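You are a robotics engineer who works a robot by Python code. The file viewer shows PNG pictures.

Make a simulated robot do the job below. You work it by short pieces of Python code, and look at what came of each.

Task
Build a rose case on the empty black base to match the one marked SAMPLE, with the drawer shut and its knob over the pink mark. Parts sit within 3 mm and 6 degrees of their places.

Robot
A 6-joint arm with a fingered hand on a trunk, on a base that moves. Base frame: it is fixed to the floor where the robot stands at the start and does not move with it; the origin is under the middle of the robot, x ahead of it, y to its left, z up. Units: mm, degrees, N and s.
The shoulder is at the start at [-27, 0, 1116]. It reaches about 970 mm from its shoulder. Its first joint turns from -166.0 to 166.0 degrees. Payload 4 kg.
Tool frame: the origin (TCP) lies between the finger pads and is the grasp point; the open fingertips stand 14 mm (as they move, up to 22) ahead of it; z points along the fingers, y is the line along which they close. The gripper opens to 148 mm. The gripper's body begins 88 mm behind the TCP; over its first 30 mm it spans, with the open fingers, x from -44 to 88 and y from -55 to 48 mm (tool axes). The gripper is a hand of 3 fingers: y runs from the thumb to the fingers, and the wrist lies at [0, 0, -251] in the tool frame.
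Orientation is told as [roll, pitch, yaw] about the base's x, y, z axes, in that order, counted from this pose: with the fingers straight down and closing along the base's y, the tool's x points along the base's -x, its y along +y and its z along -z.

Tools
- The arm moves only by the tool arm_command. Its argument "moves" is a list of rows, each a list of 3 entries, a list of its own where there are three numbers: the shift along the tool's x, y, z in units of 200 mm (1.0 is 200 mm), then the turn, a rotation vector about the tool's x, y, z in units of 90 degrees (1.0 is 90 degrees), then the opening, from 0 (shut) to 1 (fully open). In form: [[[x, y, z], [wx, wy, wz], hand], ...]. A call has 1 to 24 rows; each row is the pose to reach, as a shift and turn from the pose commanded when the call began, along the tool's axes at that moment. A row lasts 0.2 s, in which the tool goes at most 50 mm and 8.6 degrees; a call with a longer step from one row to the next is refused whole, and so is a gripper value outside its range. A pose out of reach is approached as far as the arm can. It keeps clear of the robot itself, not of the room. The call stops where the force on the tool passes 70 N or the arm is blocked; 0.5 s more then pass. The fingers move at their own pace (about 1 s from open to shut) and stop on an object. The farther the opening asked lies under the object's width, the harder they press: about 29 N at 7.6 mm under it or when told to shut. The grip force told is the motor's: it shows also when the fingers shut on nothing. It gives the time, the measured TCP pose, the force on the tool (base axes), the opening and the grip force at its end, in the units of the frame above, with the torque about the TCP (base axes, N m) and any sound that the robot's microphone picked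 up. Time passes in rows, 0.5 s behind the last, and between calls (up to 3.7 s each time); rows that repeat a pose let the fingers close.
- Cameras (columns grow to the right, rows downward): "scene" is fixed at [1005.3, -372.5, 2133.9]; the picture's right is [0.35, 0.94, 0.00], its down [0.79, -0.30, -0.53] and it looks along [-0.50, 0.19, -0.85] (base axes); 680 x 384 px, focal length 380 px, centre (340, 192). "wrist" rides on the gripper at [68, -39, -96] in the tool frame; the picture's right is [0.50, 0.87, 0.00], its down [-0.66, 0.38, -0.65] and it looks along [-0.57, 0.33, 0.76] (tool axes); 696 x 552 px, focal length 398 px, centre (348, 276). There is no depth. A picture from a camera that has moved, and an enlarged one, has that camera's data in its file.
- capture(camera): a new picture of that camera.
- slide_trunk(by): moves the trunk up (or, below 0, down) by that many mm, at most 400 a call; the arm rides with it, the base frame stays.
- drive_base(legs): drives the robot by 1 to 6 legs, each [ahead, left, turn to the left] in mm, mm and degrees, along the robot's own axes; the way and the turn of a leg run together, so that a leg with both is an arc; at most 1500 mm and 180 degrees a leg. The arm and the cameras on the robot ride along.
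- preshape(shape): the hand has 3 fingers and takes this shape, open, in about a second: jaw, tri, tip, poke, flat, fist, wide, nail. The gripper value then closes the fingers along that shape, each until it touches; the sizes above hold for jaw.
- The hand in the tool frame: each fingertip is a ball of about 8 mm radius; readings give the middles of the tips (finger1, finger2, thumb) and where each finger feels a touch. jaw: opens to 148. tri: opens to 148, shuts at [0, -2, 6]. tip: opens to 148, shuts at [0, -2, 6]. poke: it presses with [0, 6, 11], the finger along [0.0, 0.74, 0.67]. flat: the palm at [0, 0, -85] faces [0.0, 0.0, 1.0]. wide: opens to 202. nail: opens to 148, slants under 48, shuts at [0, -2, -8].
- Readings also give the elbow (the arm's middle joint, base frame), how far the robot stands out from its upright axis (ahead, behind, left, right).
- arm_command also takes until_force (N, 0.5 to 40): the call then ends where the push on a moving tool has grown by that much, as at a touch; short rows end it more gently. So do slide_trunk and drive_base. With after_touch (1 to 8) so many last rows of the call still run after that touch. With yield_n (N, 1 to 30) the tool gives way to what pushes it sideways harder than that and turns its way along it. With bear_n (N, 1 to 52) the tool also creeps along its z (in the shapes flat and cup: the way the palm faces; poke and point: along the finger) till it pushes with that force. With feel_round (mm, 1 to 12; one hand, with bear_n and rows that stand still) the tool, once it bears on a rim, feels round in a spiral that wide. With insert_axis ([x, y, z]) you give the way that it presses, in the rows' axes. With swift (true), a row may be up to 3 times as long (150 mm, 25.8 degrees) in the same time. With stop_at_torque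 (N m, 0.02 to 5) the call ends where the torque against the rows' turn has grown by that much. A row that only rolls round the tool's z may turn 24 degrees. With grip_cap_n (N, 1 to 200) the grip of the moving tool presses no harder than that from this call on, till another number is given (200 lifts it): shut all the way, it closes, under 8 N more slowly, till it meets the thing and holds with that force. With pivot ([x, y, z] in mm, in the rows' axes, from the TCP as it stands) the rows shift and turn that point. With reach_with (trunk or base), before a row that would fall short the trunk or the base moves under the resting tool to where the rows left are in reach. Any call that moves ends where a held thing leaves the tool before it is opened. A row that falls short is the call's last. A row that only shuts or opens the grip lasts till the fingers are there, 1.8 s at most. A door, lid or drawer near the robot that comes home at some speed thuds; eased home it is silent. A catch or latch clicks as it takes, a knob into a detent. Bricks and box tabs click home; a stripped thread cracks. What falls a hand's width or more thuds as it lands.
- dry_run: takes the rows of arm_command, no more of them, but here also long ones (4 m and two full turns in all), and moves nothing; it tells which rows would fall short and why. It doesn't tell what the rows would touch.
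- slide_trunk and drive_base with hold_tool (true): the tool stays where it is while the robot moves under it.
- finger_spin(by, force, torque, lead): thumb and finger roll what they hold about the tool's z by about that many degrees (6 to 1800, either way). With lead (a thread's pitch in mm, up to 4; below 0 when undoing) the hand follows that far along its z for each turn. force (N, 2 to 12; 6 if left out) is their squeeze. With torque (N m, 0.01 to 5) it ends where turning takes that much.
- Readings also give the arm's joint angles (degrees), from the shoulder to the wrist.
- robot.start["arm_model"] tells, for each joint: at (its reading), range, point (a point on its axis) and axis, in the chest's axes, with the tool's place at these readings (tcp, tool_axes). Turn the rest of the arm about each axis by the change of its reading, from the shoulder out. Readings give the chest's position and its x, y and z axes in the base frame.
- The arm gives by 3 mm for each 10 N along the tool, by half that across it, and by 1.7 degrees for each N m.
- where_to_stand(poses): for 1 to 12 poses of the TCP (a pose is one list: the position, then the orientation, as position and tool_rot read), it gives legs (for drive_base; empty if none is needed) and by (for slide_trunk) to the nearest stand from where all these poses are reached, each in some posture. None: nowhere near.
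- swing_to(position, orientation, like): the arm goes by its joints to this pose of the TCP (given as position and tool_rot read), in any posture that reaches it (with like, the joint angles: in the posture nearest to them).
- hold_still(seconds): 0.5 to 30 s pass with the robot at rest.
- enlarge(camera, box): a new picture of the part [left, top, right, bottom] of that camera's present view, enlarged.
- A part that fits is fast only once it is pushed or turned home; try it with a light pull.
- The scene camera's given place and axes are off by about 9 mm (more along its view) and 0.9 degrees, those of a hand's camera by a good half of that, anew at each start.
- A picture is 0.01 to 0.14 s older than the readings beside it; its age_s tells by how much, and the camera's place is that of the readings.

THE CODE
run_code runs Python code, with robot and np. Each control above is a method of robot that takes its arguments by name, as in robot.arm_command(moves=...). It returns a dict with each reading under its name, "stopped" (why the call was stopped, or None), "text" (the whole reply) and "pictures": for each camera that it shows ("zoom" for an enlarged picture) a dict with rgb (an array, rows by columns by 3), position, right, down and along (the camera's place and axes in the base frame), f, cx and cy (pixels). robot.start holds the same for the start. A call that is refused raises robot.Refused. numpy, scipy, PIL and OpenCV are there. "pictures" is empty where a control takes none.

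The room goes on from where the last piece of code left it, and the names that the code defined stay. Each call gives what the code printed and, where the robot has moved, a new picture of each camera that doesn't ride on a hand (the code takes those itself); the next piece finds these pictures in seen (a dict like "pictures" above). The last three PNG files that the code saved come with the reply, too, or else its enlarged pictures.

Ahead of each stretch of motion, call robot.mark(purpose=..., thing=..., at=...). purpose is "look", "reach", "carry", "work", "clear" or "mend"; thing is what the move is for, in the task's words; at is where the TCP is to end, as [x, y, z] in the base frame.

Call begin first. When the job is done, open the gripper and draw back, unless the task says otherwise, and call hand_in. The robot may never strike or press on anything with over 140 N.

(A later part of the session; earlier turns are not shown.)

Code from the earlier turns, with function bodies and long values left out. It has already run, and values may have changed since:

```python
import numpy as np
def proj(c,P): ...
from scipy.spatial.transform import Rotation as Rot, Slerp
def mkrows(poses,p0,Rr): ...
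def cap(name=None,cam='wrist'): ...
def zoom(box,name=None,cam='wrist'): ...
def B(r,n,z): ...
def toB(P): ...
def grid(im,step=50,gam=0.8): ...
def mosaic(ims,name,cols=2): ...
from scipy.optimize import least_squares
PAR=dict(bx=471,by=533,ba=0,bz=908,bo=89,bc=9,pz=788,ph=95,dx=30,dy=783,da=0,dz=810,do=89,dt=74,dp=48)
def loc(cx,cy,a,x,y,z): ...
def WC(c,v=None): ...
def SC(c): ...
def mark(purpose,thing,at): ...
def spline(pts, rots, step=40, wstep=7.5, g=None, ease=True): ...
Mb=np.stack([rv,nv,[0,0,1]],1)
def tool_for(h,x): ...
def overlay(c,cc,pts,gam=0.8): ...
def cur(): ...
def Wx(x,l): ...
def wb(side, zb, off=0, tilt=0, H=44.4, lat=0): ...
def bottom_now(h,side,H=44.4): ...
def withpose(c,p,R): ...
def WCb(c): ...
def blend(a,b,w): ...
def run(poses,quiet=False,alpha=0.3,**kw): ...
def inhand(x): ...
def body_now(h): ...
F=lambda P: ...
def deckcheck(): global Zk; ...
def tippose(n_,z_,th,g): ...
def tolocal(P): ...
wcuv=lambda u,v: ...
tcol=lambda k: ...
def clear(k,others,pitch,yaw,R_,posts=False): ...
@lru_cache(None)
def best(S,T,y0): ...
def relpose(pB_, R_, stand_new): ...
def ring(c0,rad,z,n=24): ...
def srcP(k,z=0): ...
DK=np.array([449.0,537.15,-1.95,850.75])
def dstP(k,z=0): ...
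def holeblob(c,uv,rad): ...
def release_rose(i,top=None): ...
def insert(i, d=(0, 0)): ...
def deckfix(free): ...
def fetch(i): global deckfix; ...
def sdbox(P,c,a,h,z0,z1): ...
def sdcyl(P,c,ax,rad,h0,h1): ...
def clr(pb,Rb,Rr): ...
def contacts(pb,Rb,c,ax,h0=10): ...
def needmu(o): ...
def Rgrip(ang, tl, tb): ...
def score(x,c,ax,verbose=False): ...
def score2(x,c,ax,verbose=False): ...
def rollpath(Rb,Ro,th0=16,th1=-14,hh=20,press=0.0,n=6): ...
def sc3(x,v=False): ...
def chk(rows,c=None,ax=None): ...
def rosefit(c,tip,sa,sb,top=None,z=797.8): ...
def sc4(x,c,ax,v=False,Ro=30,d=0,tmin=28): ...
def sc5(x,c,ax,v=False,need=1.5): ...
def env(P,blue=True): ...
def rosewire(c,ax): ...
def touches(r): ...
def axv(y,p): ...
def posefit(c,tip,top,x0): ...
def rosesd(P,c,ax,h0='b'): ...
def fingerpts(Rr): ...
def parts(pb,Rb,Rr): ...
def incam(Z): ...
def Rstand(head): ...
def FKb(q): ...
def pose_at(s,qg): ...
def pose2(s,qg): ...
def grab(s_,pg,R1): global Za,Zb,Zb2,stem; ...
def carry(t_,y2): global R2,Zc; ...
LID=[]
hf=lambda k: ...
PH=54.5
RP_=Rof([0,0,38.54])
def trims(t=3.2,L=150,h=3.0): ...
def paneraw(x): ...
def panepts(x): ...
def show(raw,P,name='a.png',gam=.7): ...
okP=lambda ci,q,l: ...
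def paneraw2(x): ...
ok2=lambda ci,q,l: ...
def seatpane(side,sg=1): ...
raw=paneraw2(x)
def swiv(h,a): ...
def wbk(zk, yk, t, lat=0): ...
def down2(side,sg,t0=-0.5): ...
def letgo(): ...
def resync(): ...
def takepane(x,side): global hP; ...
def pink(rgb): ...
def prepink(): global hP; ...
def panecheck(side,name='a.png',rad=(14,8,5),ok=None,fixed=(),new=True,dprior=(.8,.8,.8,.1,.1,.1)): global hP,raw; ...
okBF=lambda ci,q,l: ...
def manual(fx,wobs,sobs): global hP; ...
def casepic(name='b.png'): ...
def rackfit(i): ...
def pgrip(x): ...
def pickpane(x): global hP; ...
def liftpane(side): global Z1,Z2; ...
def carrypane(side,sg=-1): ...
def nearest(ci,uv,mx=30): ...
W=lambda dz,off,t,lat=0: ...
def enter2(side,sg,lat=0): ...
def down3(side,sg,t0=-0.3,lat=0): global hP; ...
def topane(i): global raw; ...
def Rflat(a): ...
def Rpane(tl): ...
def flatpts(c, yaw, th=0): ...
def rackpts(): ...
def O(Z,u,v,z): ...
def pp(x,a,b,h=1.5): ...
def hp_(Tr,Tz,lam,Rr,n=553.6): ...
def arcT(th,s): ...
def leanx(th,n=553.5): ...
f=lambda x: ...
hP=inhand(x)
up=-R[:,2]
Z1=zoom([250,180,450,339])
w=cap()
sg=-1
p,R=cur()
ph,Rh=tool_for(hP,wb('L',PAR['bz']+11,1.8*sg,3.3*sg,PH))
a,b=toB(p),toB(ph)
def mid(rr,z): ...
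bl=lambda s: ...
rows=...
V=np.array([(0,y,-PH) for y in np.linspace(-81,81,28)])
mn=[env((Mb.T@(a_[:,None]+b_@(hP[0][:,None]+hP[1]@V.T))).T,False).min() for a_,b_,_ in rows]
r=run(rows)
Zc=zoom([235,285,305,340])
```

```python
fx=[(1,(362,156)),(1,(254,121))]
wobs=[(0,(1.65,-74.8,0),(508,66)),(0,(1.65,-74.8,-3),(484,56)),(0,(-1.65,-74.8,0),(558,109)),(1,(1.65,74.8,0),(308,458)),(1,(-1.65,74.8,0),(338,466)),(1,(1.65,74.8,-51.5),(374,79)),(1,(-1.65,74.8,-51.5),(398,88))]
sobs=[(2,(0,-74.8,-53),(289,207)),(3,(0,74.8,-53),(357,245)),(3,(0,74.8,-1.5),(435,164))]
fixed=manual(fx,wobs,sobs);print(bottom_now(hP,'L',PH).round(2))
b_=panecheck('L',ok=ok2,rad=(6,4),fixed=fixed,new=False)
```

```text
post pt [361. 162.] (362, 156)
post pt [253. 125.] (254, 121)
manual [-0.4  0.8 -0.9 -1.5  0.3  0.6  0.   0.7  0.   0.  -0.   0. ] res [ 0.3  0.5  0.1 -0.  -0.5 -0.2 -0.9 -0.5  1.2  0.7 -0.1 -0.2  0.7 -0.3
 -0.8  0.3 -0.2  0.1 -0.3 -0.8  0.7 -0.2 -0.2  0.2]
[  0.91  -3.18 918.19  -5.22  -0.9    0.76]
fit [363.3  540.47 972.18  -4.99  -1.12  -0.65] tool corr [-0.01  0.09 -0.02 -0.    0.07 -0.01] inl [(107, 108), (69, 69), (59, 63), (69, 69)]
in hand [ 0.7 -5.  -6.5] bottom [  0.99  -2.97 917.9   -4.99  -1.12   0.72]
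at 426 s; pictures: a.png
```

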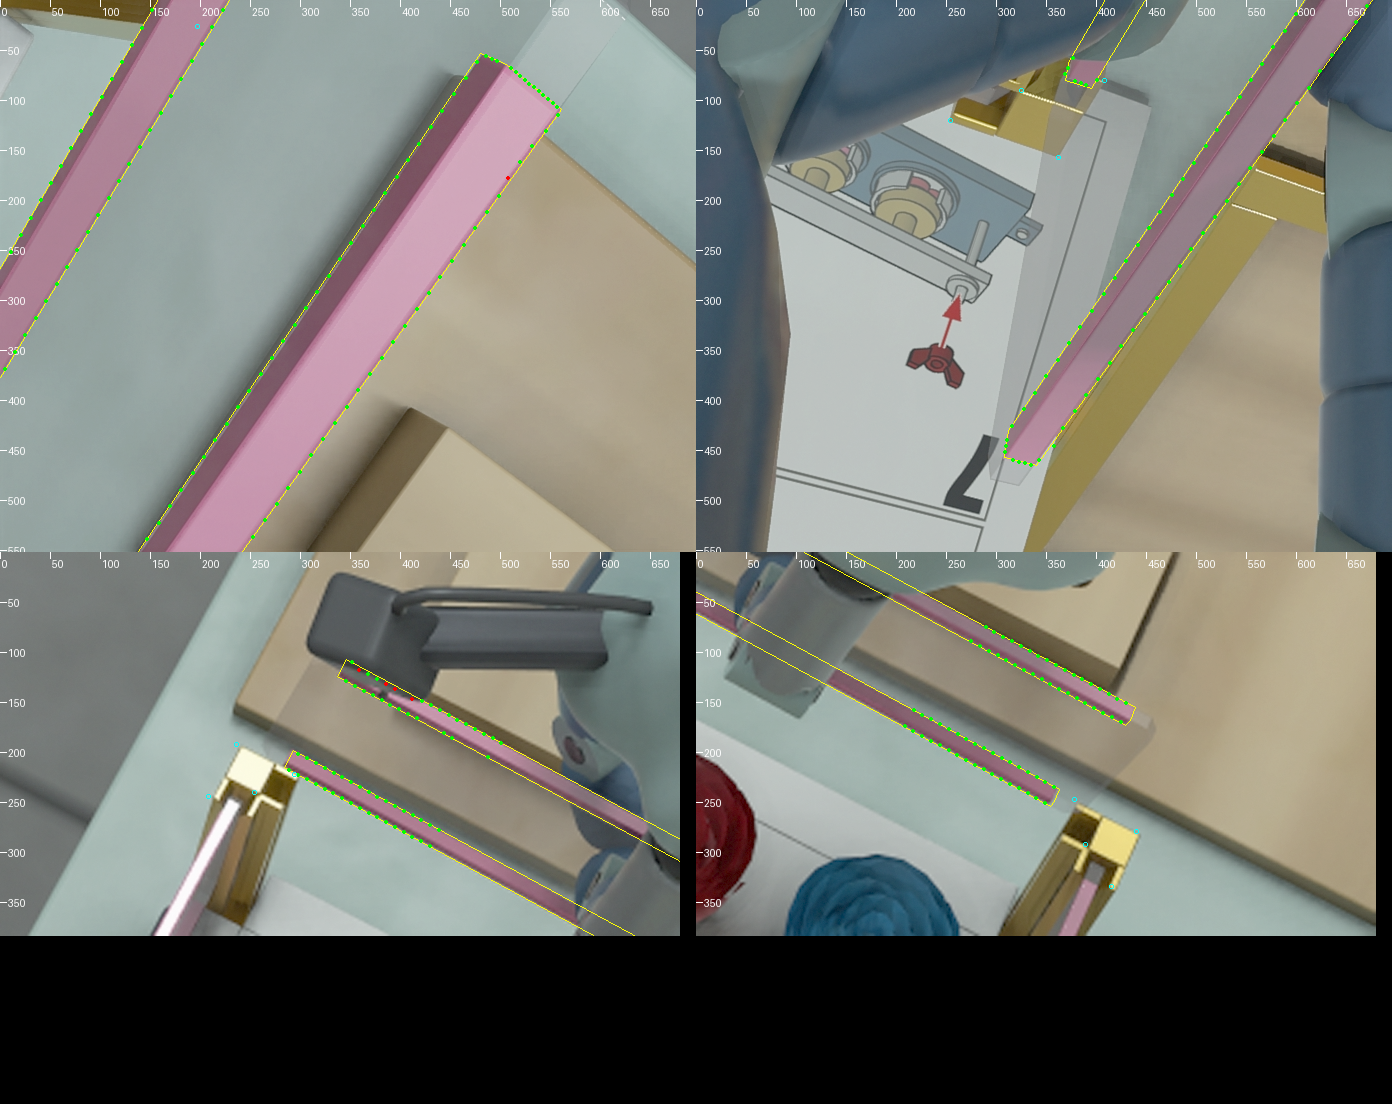

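```python
tg=W(7,1.9,3.3);mark('carry','clear pane',tool_for(hP,wb('L',DK[3],0,0,PH))[0])
r=run([(*blend(cur(),tg[:2],.6),0),tg],alpha=0);print(r['fingertips'],r.get('touch'))
b_=panecheck('L',ok=ok2,rad=(7,4))
```

```text
track err [-0.19  0.29  1.46] [-0.03 -0.45  0.38]
t 426.3 B [357.9 540.  963.4] rot [2.8, 4.3, 39.3] F [ 0.2  0.1 -0.6] T [-0.04  0.    0.02] w 4.8 ff 9.0 J [22.2, 20.1, 0.0, 107.5, 5.3, 50.0, -115.4] 
    {'touch': [None, None, [-0.7, -8.7, 5.6]]}
[[6.4, 1.3, 6.3], [-5.1, 0.8, 6.5], [-0.1, -13.5, 4.9]] [None, None, [-0.7, -8.7, 5.6]]
fit [362.75 539.81 968.1   -2.67  -0.27  -1.51] tool corr [-0.35  0.04  0.31  0.05  0.03  0.11] inl [(104, 105), (68, 70), (67, 67), (68, 68)]
in hand [ 0.8 -4.8 -5.8] bottom [ -0.42  -1.44 913.66  -2.67  -0.27  -0.14]
at 426 s; pictures: scene, a.png
```

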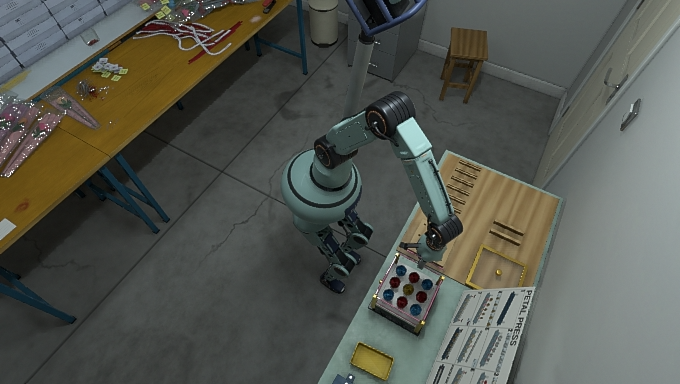

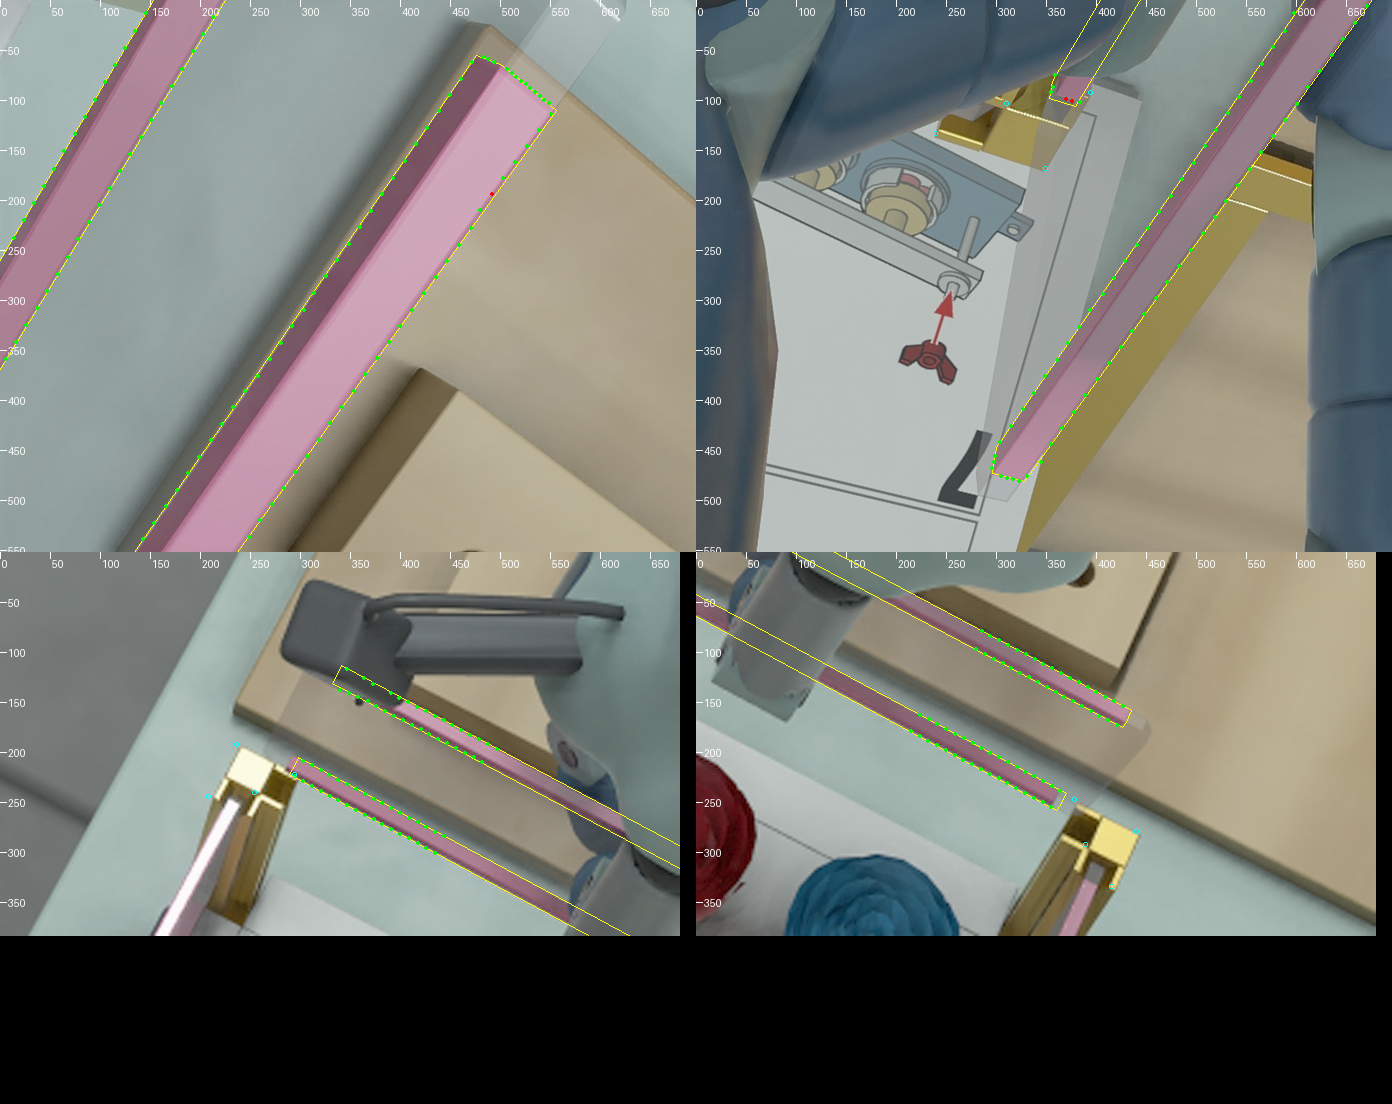

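```python
r=enter2('L',-1,0.1);print(r['fingertips'],r.get('touch'))
h=hP;prepink();print(np.degrees(Rot.from_matrix(h[1].T@hP[1]).as_rotvec()).round(1));hP=h
b_=panecheck('L',ok=ok2,rad=(7,4))
```

```text
track err [ 0.18 -0.18 -0.16] [ 0.18 -0.42  0.15]
t 428.1 B [358.8 542.7 946.7] rot [3.1, 3.2, 39.3] F [ 0.6  0.8 -0.7] T [-0.02  0.02 -0.02] w 4.8 ff 9.2 J [22.5, 21.7, 0.0, 108.1, 6.6, 47.2, -116.7] 
    {'touch': [None, None, [-0.2, -7.1, 5.2]]}
[[4.7, 1.1, 6.3], [-5.1, 0.8, 6.5], [-0.1, -13.5, 4.9]] [None, None, [-0.2, -7.1, 5.2]]
prefit -0.77 [-0.5 -0.1 -0.5 -0.7 -0.5  0.9]
[ 0.4  0.6 -1. ]
fit [364.19 542.56 952.55  -2.81   0.51  -1.7 ] tool corr [ 0.23 -0.04 -0.2  -0.11 -0.05 -0.24] inl [(42, 42), (64, 65), (56, 60), (65, 67)]
in hand [ 0.6 -5.1 -6.1] bottom [  0.2    1.2  898.12  -2.81   0.51  -0.33]
at 428 s; pictures: scene, a.png
```

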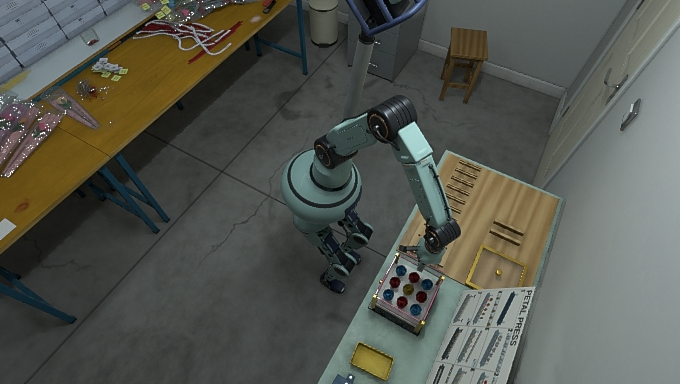

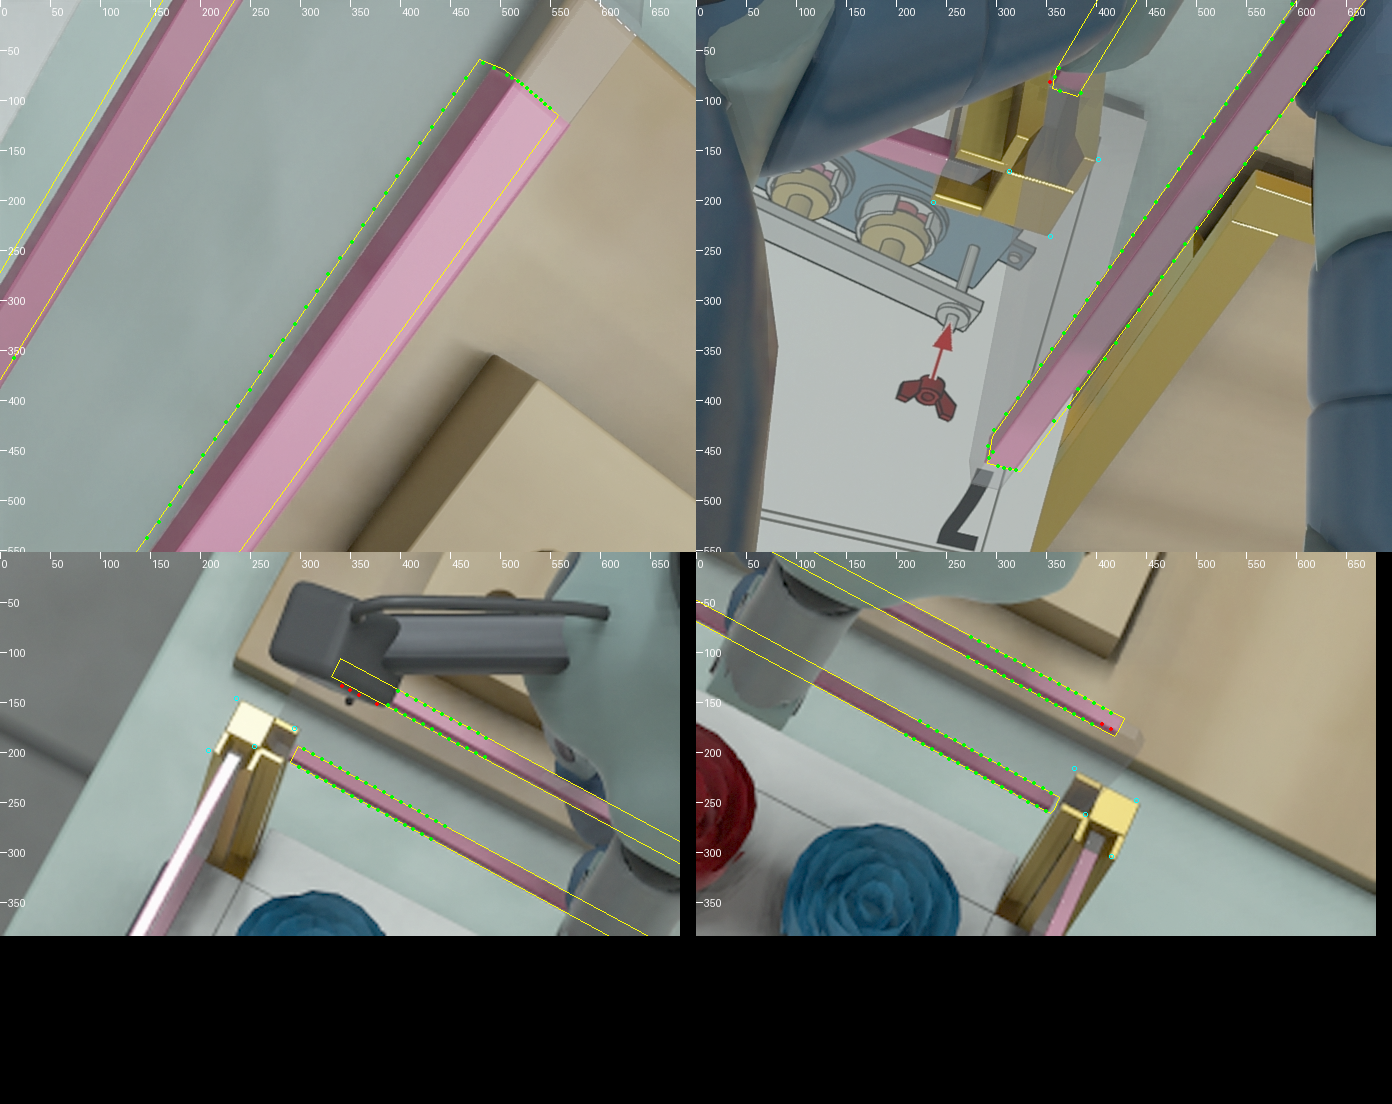

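```python
r,ok=down3('L',-1,lat=0.2);print(ok,r['fingertips'],r.get('touch'))
w=cap();Z=zoom([378,245,448,285],None,'scene');P=[Wx(wb('L',DK[3],0,0,PH),(0,y,z)) for y in(-74.8,0,74.8) for z in(-1.5,-PH+1.5)]
mosaic([overlay(w,WCb(w),P,.7),overlay(Z,SC(Z),P,.8)],'a.png')
```

```text
prefit -0.76 [-0.   0.1 -0.6 -0.  -2.1  1.1]
swivel 2.0
  track err [0.35 0.12 0.58] [ 0.09 -0.01  0.5 ]
t 430.9 B [358.5 538.7 897.9] rot [3.0, 0.4, 39.8] F [-0.2  0.4  2.4] T [ 0.01 -0.01  0.  ] w 4.9 ff 8.9 J [22.7, 25.3, 0.0, 112.6, 9.7, 36.4, -120.6] 
    {'touch': [None, None, [-0.4, -7.9, 5.1]]}
bottom [  0.2   0.  848.2   0.3   0.    0. ]
True [[5.0, 2.2, 6.0], [-5.1, 0.8, 6.5], [-0.1, -13.5, 4.9]] [None, None, [-0.4, -7.9, 5.1]]
at 431 s; pictures: scene, a.png
```

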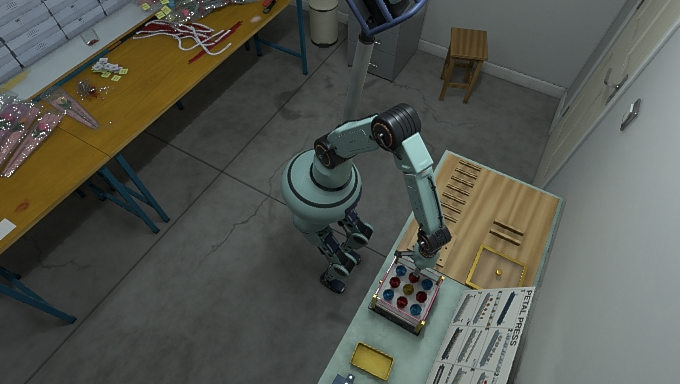

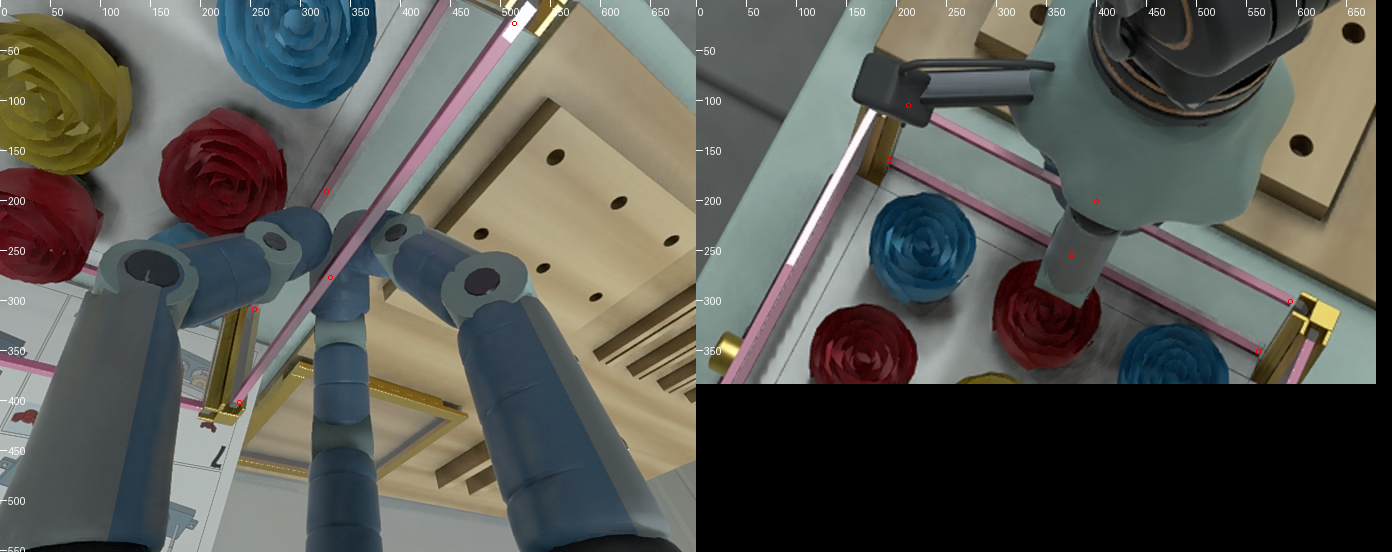

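```python
ZL=zoom([455,238,545,298],None,'scene');ZW=zoom([230,340,480,539])
print(len(LID),[type(x) for x in LID[0]] )
ims=[grid(ZL['rgb'],gam=.8),grid(ZW['rgb'],gam=.8)]+[grid(z[0]['rgb'],gam=.8) for z in LID[:4]]
mosaic(ims,'a.png')
```

```text
4 [<class 'dict'>, <class 'dict'>]
at 431 s; pictures: a.png
```

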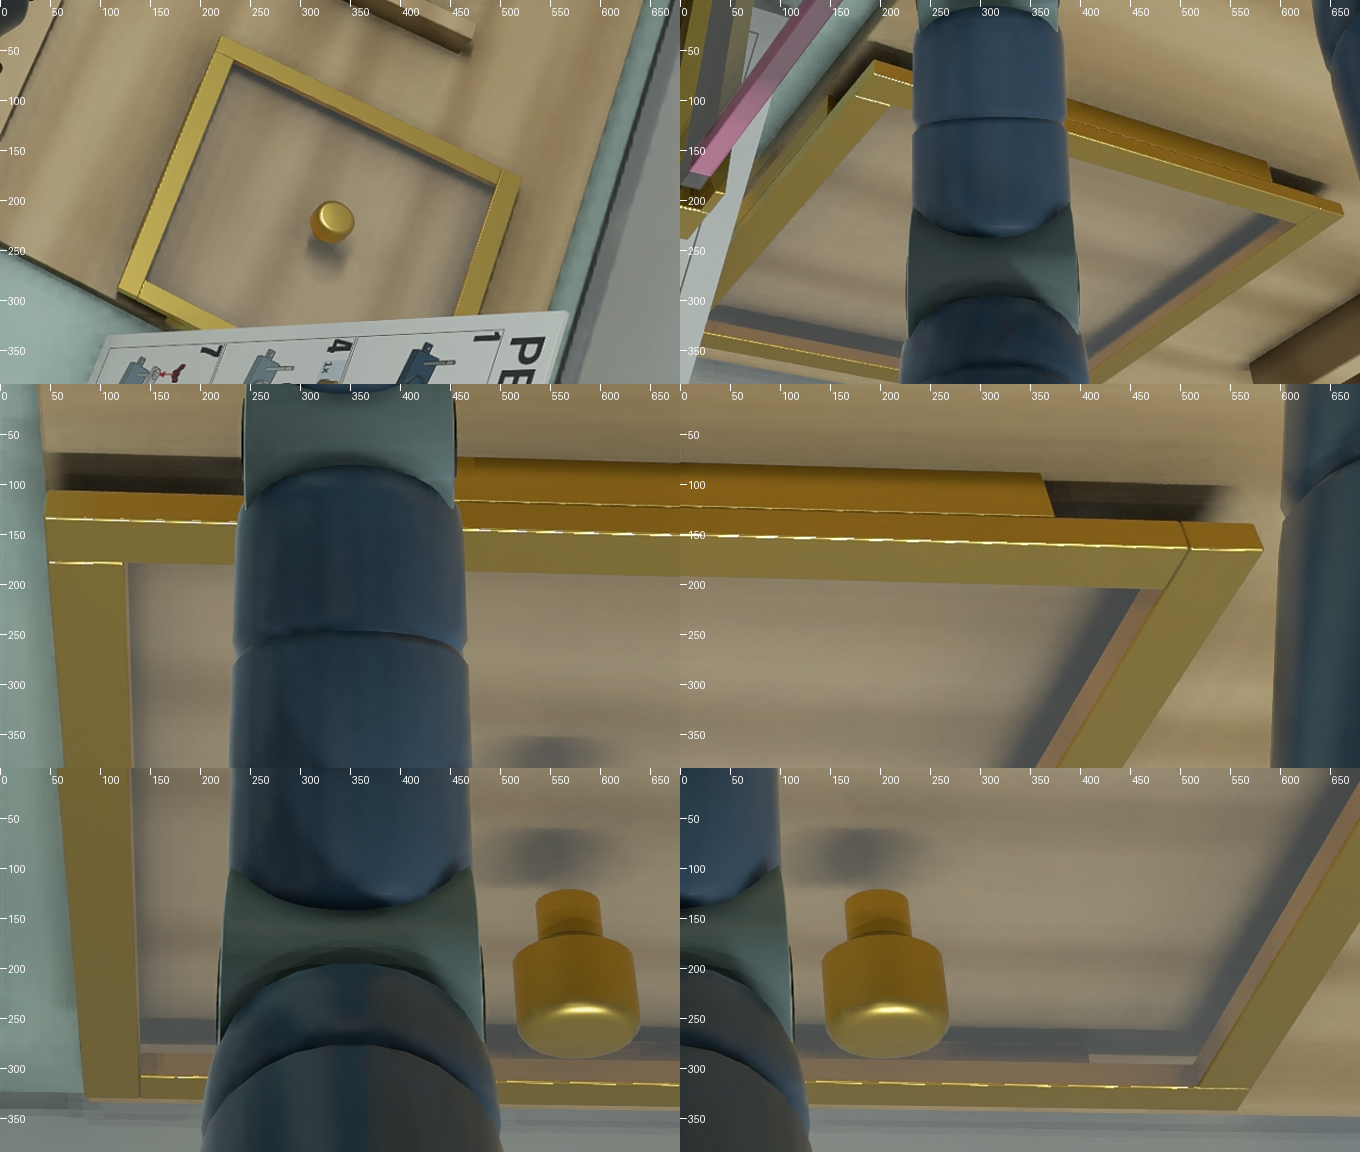

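```python
CL=[SC(ZL),WC(withpose(ZW,*cur()))]+[z[1] for z in LID]
print([toB(c['position']).round() for c in CL])
# params: r,n,yaw,a,ztop,th,lipx,lipy,zlip,zk
def Lp(x,a,b,z): return loc(x[0],x[1],x[2],a,b,z)
ob=[(0,lambda x:Lp(x,-x[3],-x[3],x[4]),(220,37)),(0,lambda x:Lp(x,-x[3],x[3],x[4]),(521,178)),(0,lambda x:Lp(x,x[3],-x[3],x[4]),(119,288)),(0,lambda x:Lp(x,0,0,x[9]),(336,216)),
(1,lambda x:Lp(x,x[3],-x[3],x[4]),(193,73)),(1,lambda x:Lp(x,x[3],-x[3],x[4]-x[5]),(196,60)),(1,lambda x:Lp(x,-x[3],-x[3],x[4]),(664,214)),(1,lambda x:Lp(x,-x[3],-x[3],x[4]-x[5]),(660,202)),(1,lambda x:Lp(x,-x[6],-x[7],x[8]),(588,161)),
(2,lambda x:Lp(x,x[3],-x[3],x[4]),(45,134)),(2,lambda x:Lp(x,x[3],-x[3],x[4]-x[5]),(47,106)),
(3,lambda x:Lp(x,-x[3],-x[3],x[4]),(583,165)),(3,lambda x:Lp(x,-x[3],-x[3],x[4]-x[5]),(574,140)),(3,lambda x:Lp(x,-x[6],-x[7],x[8]),(360,89)),
(4,lambda x:Lp(x,x[3],x[3],x[4]),(88,333)),(5,lambda x:Lp(x,-x[3],x[3],x[4]),(557,342)),(4,lambda x:Lp(x,0,0,x[9]),(579,265))]
def f(x):
    o=[]
    for i,P,uv in ob:
        c=dict(CL[i])
        if i==1: c['position']=c['position']+Mb@x[10:13]
        if i>=2: c['position']=c['position']+Mb@x[13:16]
        o.append((proj(c,P(x))-uv)/1.5)
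    return np.r_[np.concatenate(o),(x[8]-787.5)/.5,x[10:16]/1.0]
s=least_squares(f,[210,800,-1.5,91,802,5,70,90,787.5,830,0,0,0,0,0,0]);xL=s.x;print(xL.round(2));print(s.fun.round(1))
pts=[Lp(xL,a*xL[3],b*xL[3],xL[4]) for a in(-1,1) for b in(-1,1)]+[Lp(xL,0,0,xL[9]),Lp(xL,0,0,xL[4])]+[Lp(xL,a*xL[6],-xL[7],xL[8]) for a in(-1,1)]+[Lp(xL,xL[7],-xL[6],xL[8])]
mosaic([overlay(ZW,CL[1],pts,.8),overlay(LID[2][0],CL[4],pts,.8),overlay(LID[0][0],CL[2],pts,.8),overlay(LID[1][0],CL[3],pts,.8)],'a.png')
```

```text
[array([ 942.,  530., 2147.]), array([402., 471., 993.]), array([258., 467., 959.]), array([258., 467., 959.]), array([258., 467., 959.]), array([258., 467., 959.])]
[206.25 806.27  -1.45  91.4  799.58   4.68  59.34  92.28 787.49 821.75
  -1.03  -0.94   1.12   0.5    1.    -0.85]
[ 0.5 -0.8 -0.1 -0.  -0.6 -0.2 -0.1  1.3  0.5  0.6 -1.2  0.4  0.7 -0.2
  0.8 -0.3  0.  -0.6 -0.4  0.3  0.8  1.   0.4  0.4 -1.  -0.7  0.   0.3
 -1.5 -1.8  0.4 -0.   0.9  0.1 -0.  -1.  -0.9  1.1  0.5  1.  -0.8]
at 431 s; pictures: a.png
```

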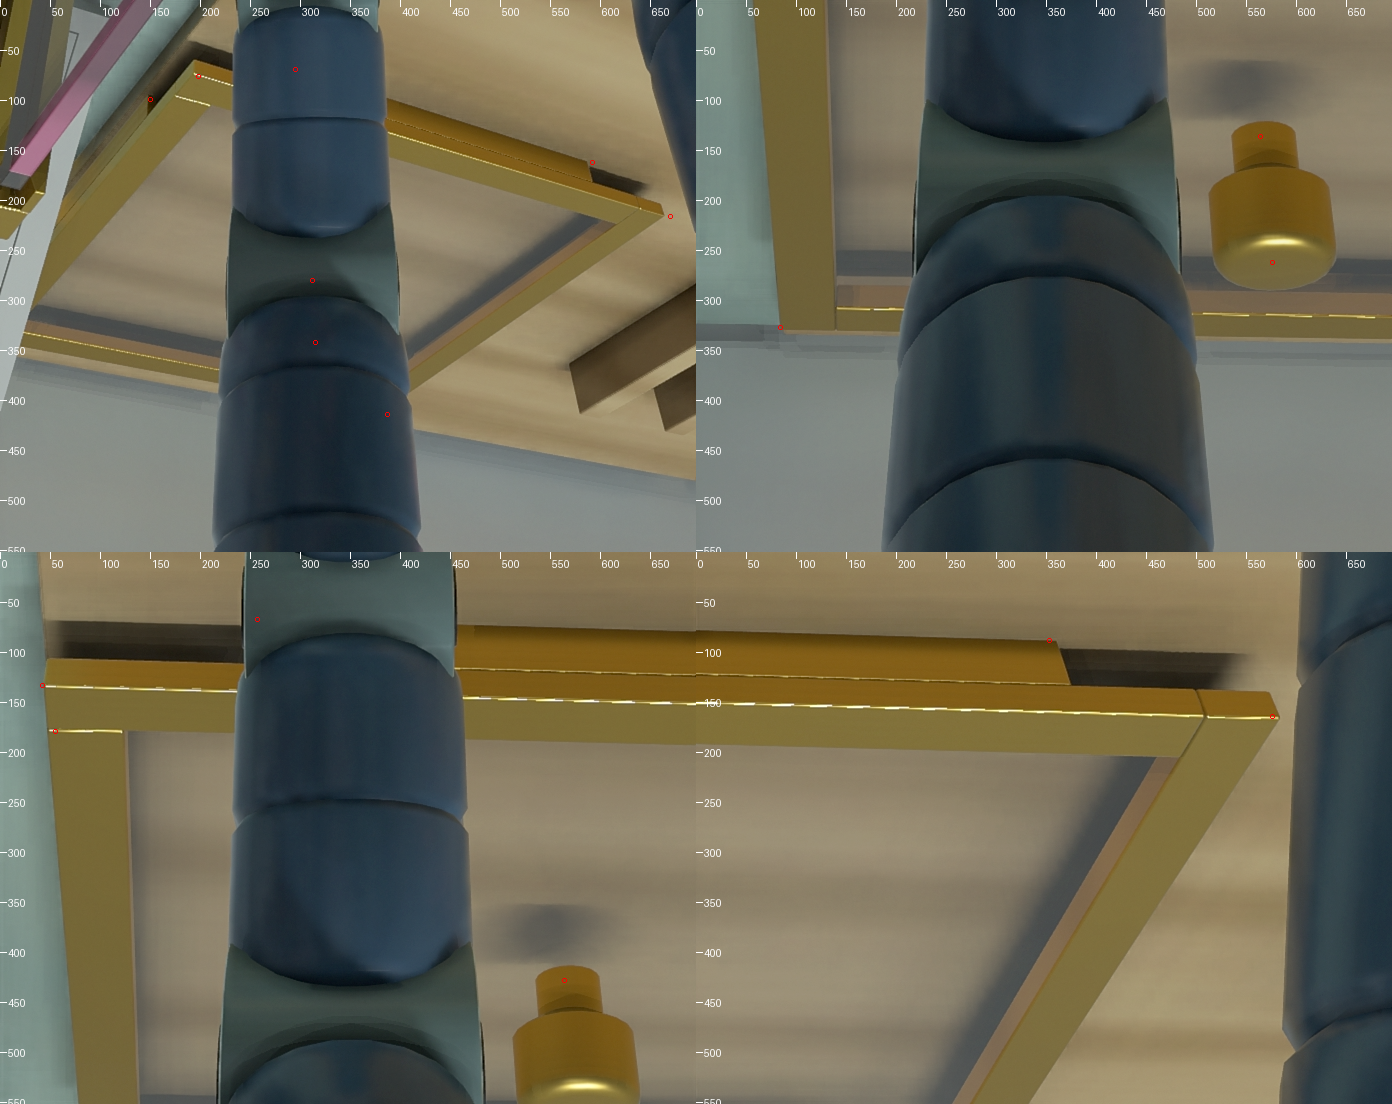

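```python
pk=B(xL[0],xL[1],819.5);pc=B(PAR['bx'] if 'bx' in PAR else 449.59,536.65,819.5+(907.05-794.9));print(PAR)
for Rk in(RP_,):
    d=robot.dry_run(moves=mkrows([(cur()[0]+[0,0,40],cur()[1],.12),(pk+[0,0,60],Rk,.3),(pk,Rk,.3),(pk+[0,0,60],Rk,0),(B(260,640,950),Rk,0),(pc+[0,0,20],Rk,0),(pc,Rk,0)],*cur()));print(d['text'])
```

```text
{'bx': np.float64(449.5944559060394), 'by': np.float64(536.6479251921371), 'ba': np.float64(-1.3668630482538207), 'bz': np.float64(907.0517527814942), 'bo': np.float64(90.53098199351726), 'bc': np.float64(8.598321113740523), 'pz': np.float64(792.6709789476045), 'ph': np.float64(96.85339935118071), 'dx': np.float64(14.96305889643119), 'dy': np.float64(791.7188752079709), 'da': np.float64(-1.5326514787955328), 'dz': np.float64(823.0924381890635), 'do': np.float64(90.69324475763696), 'dt': np.float64(74.86351306945326), 'dp': np.float64(49.913396521319704), 'wx': np.float64(-173.87430343779772), 'wy': np.float64(770.0124565398088), 'wa': np.float64(-2.2943398084743425), 'wz': np.float64(828.438725860882), 'ww': np.float64(74.18383678168568), 'wl': np.float64(84.75731727580802), 'dth': np.float64(13.705921962460986), 'fin': np.float64(6.136880990357526)}
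every row is in reach
fingertips at the last pose, as now bent (base frame): [[695.0, -1.0, 926.0], [704.0, 4.0, 926.0], [709.0, -10.0, 927.0]]
at 431 s; pictures: scene
```

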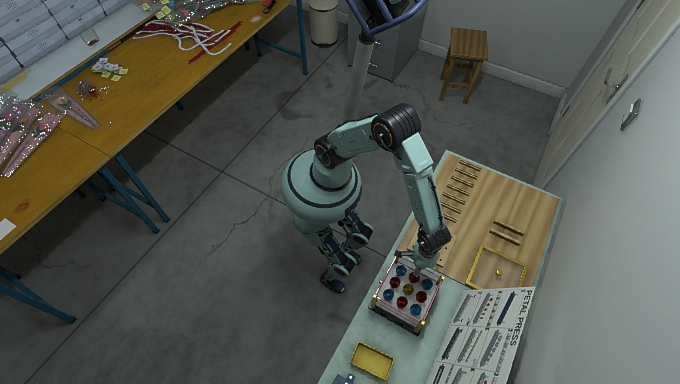

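```python
p,R=cur();d=R[:,1]*.5;mark('clear','clear pane',p+[0,0,30])
r=run([(p+d*.3,R,.07),(p+d,R,.12),(p+d+[0,0,2],R,.13),(p+d+[0,0,12],R,.13),(p+d+[0,0,30],R,.13)],quiet=True,alpha=0)
p,R=cur();ph=pk+[0,0,28];mark('reach','lid',pk)
rows=spline([p,B(335,580,945),B(240,750,905),ph+[0,0,12],ph],[R,R,RP_,RP_,RP_],42,7,[.13,.15,.27,.3,.3]);chk(rows)
r=run(rows);resync();print(r['fingertips'])
w=cap();mosaic([overlay(w,WCb(w),pts,.8),grid(zoom([250,180,450,339])['rgb'],gam=.8)],'a.png');casepic()
```

```text
[(33.2, None), (43.2, None), (29.1, None), (35.9, None), (55.8, None), (76.2, None), (53.2, None), (38.7, None), (37.0, None), (38.7, None), (25.5, None)]
  track err [ 0.28 -3.51  0.04] [-0.15 -0.35  0.41]
t 435.5 B [207.2 802.3 848.1] rot [-0.4, 0.2, 38.9] F [-0.7  0.2  0.1] T [0.01 0.   0.01] w 43.1 ff 0.1 J [0.6, 60.5, 0.0, 47.8, -0.3, 63.7, -89.8] 
[[26.1, 14.7, 5.5], [-26.4, 15.5, 5.3], [-0.2, -29.9, 5.7]]
at 436 s; pictures: scene, a.png, b.png
```

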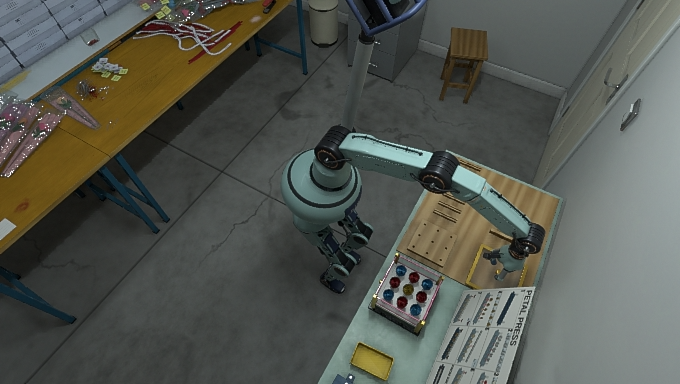

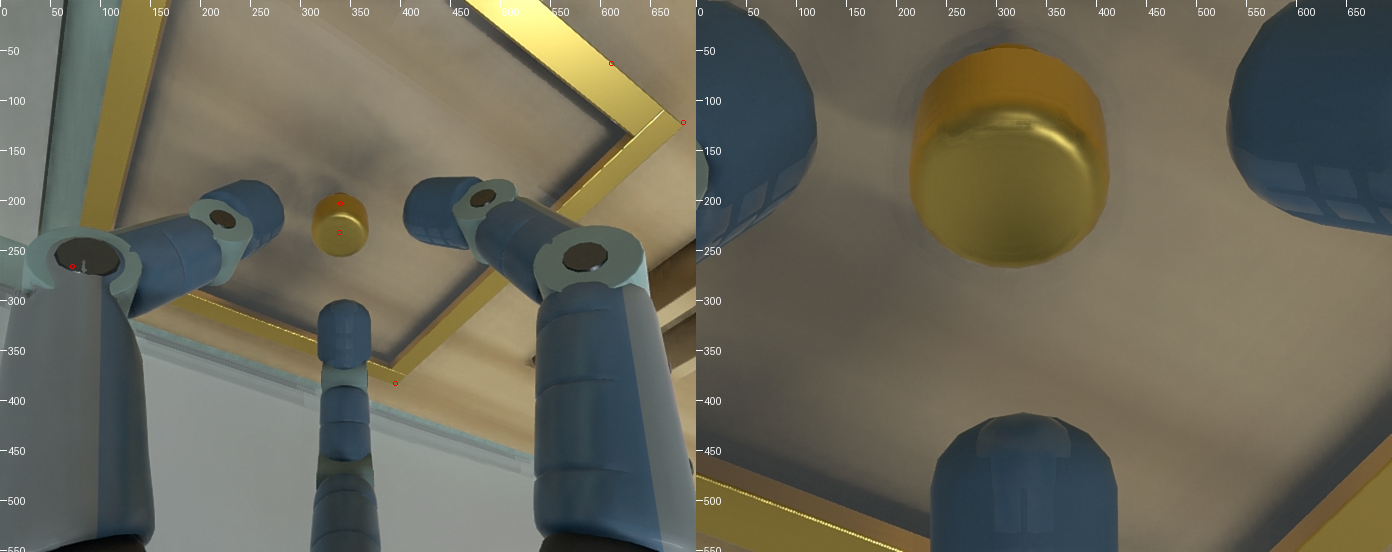

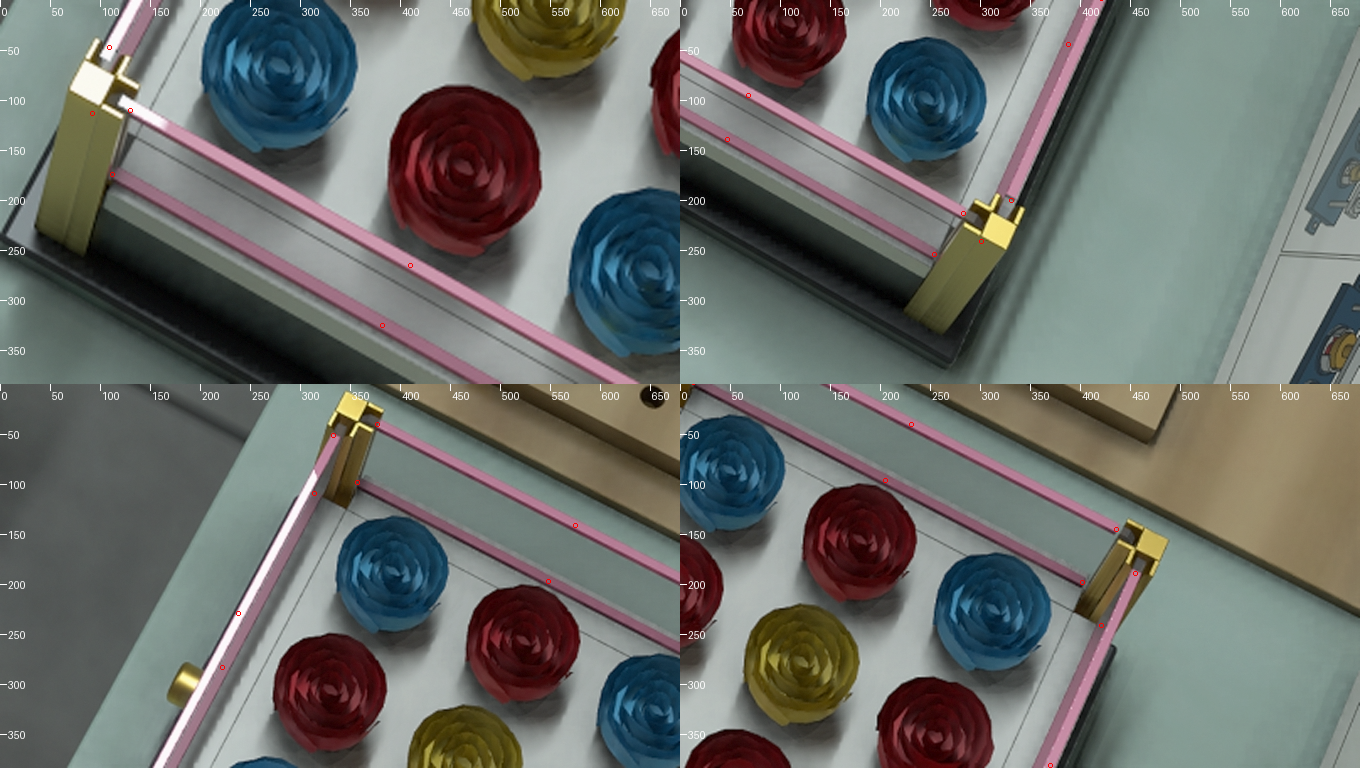

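```python
p,R=cur();print(toB(p))
r=run([(p+(pk-p)*[1,1,0]*.7+[0,0,-7],RP_,.3),(pk+[0,0,11],RP_,.3),(pk+[0,0,3],RP_,.27),(pk,RP_,.24)],until_force=None) if False else run([(p+(pk-p)*[1,1,0]*.7+[0,0,-7],RP_,.3),(pk+[0,0,11],RP_,.3),(pk+[0,0,3],RP_,.27),(pk,RP_,.24)])
print(r['fingertips'],r.get('touch'))
w=cap();Zk=zoom([250,180,450,339]);ring=[Lp(xL,10*np.cos(a),10*np.sin(a),xL[9]-3) for a in np.linspace(0,2*np.pi,12,endpoint=False)]
mosaic([overlay(w,WCb(w),pts,.8),overlay(Zk,WCb(Zk),ring+pts,.8)],'a.png')
```

```text
[206.54 802.76 847.54]
  track err [-1.25  2.04 -0.11] [ 0.4  -0.07 -0.15]
t 436.8 B [205.  808.  819.3] rot [-0.1, -0.4, 38.4] F [-0.8 -0.8 -0.3] T [ 0.01 -0.01 -0.01] w 37.1 ff 0.0 J [0.5, 63.9, 0.0, 45.5, 0.0, 62.1, -89.4] 
[[20.0, 11.2, 4.9], [-21.7, 12.8, 5.4], [-0.1, -24.9, 5.2]] None
at 437 s; pictures: scene, a.png
```

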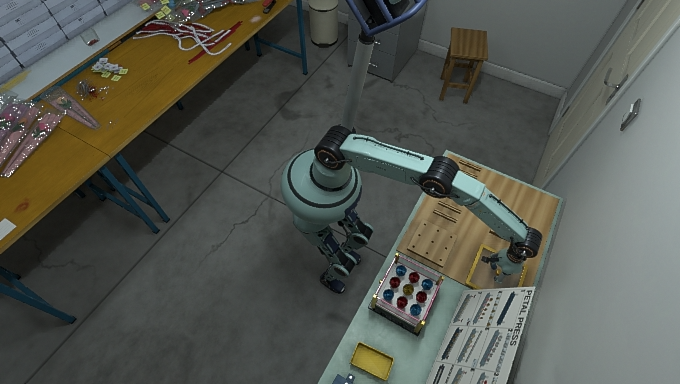

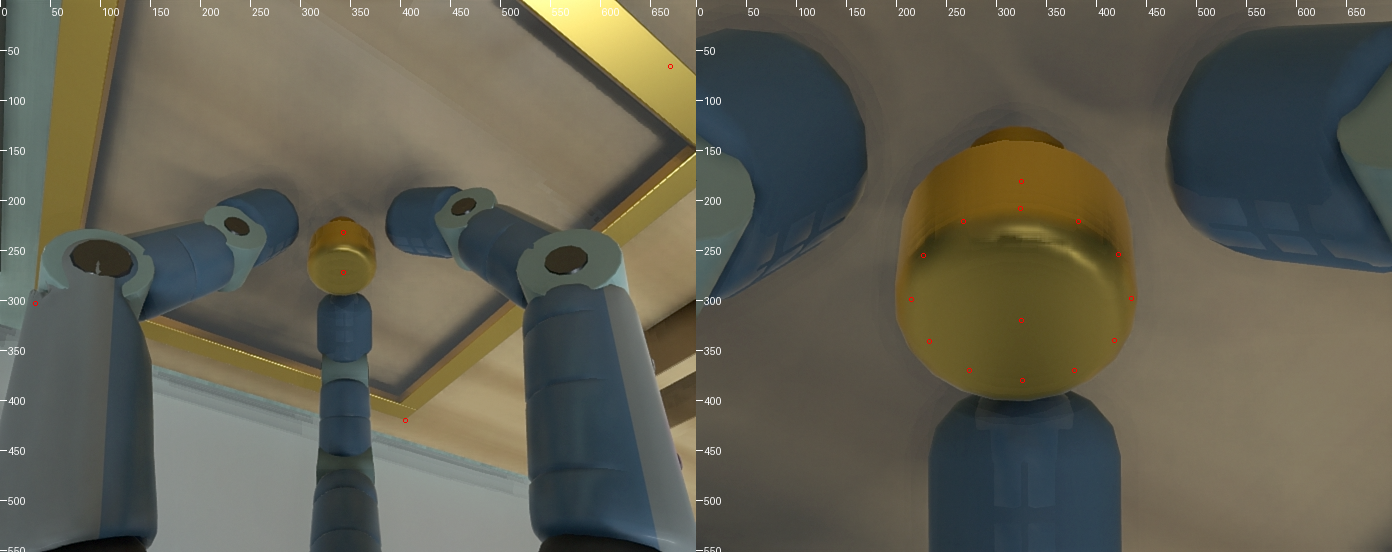

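```python
p,R=cur()
r=run([(p,R,0)]*4,grip_cap_n=22);print(r['fingertips']);touches(r)
Zk0=zoom([250,180,450,339]);w0=cap()
hL=inhand(np.r_[xL[0],xL[1],xL[4],0,0,xL[2]]);print(hL[0].round(1))
p,R=cur();mark('carry','lid',pc)
r=run([(p+[0,0,z],R,0) for z in(2,6,12,20,26,26,26)]);print(r['fingertips']);touches(r)
Zk=zoom([250,180,450,339]);w=cap()
def lidpts(x): return [Wx(x,(a*k,b*k,0)) for a in(-1,1) for b in(-1,1) for k in(91.4,)]+[Wx(x,(0,0,22.2))]
mosaic([overlay(w0,WCb(w0),pts,.8),overlay(w,WCb(w),lidpts(body_now(hL)),.8),grid(Zk0['rgb'],gam=.8),grid(Zk['rgb'],gam=.8)],'a.png')
```

```text
track err [-0.95  1.47 -0.59] [ 0.27 -0.05 -0.1 ]
t 438.5 B [204.9 808.  818.8] rot [-0.1, -0.4, 38.4] F [-0.  -0.   0.4] T [-0.02  0.03 -0.03] w 18.1 ff 16.0 J [0.5, 64.0, 0.0, 45.5, 0.0, 62.1, -89.4] 
    {'touch': [[9.2, 4.6, 5.6], [-7.0, 5.0, 6.1], [1.1, -11.5, 5.4]]}
[[13.7, 8.6, 7.2], [-11.2, 6.9, 4.9], [-0.2, -17.6, 5.1]]
[13.7, 8.6, 7.2] [9.2, 4.6, 5.6] outward angle -15
[-11.2, 6.9, 4.9] [-7.0, 5.0, 6.1] outward angle 15
[-0.2, -17.6, 5.1] [1.1, -11.5, 5.4] outward angle 3
[ 1.1 -0.7 19.7]
  track err [-2.08  1.32  0.45] [ 0.22 -0.07 -0.03]
t 440.2 B [203.3 808.1 845.4] rot [-0.1, -0.4, 38.4] F [ 0.1  0.2 -1.7] T [-0.03  0.03 -0.02] w 18.1 ff 22.1 J [0.5, 61.5, 0.0, 46.0, 0.0, 64.0, -89.3] 
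    {'touch': [[11.0, 5.1, 6.3], [-7.2, 4.9, 5.5], [0.9, -12.3, 4.7]]}
[[13.6, 8.4, 5.9], [-11.2, 6.9, 4.9], [-0.2, -17.6, 5.1]]
[13.6, 8.4, 5.9] [11.0, 5.1, 6.3] outward angle 5
[-11.2, 6.9, 4.9] [-7.2, 4.9, 5.5] outward angle 8
[-0.2, -17.6, 5.1] [0.9, -12.3, 4.7] outward angle -4
at 440 s; pictures: scene, a.png
```

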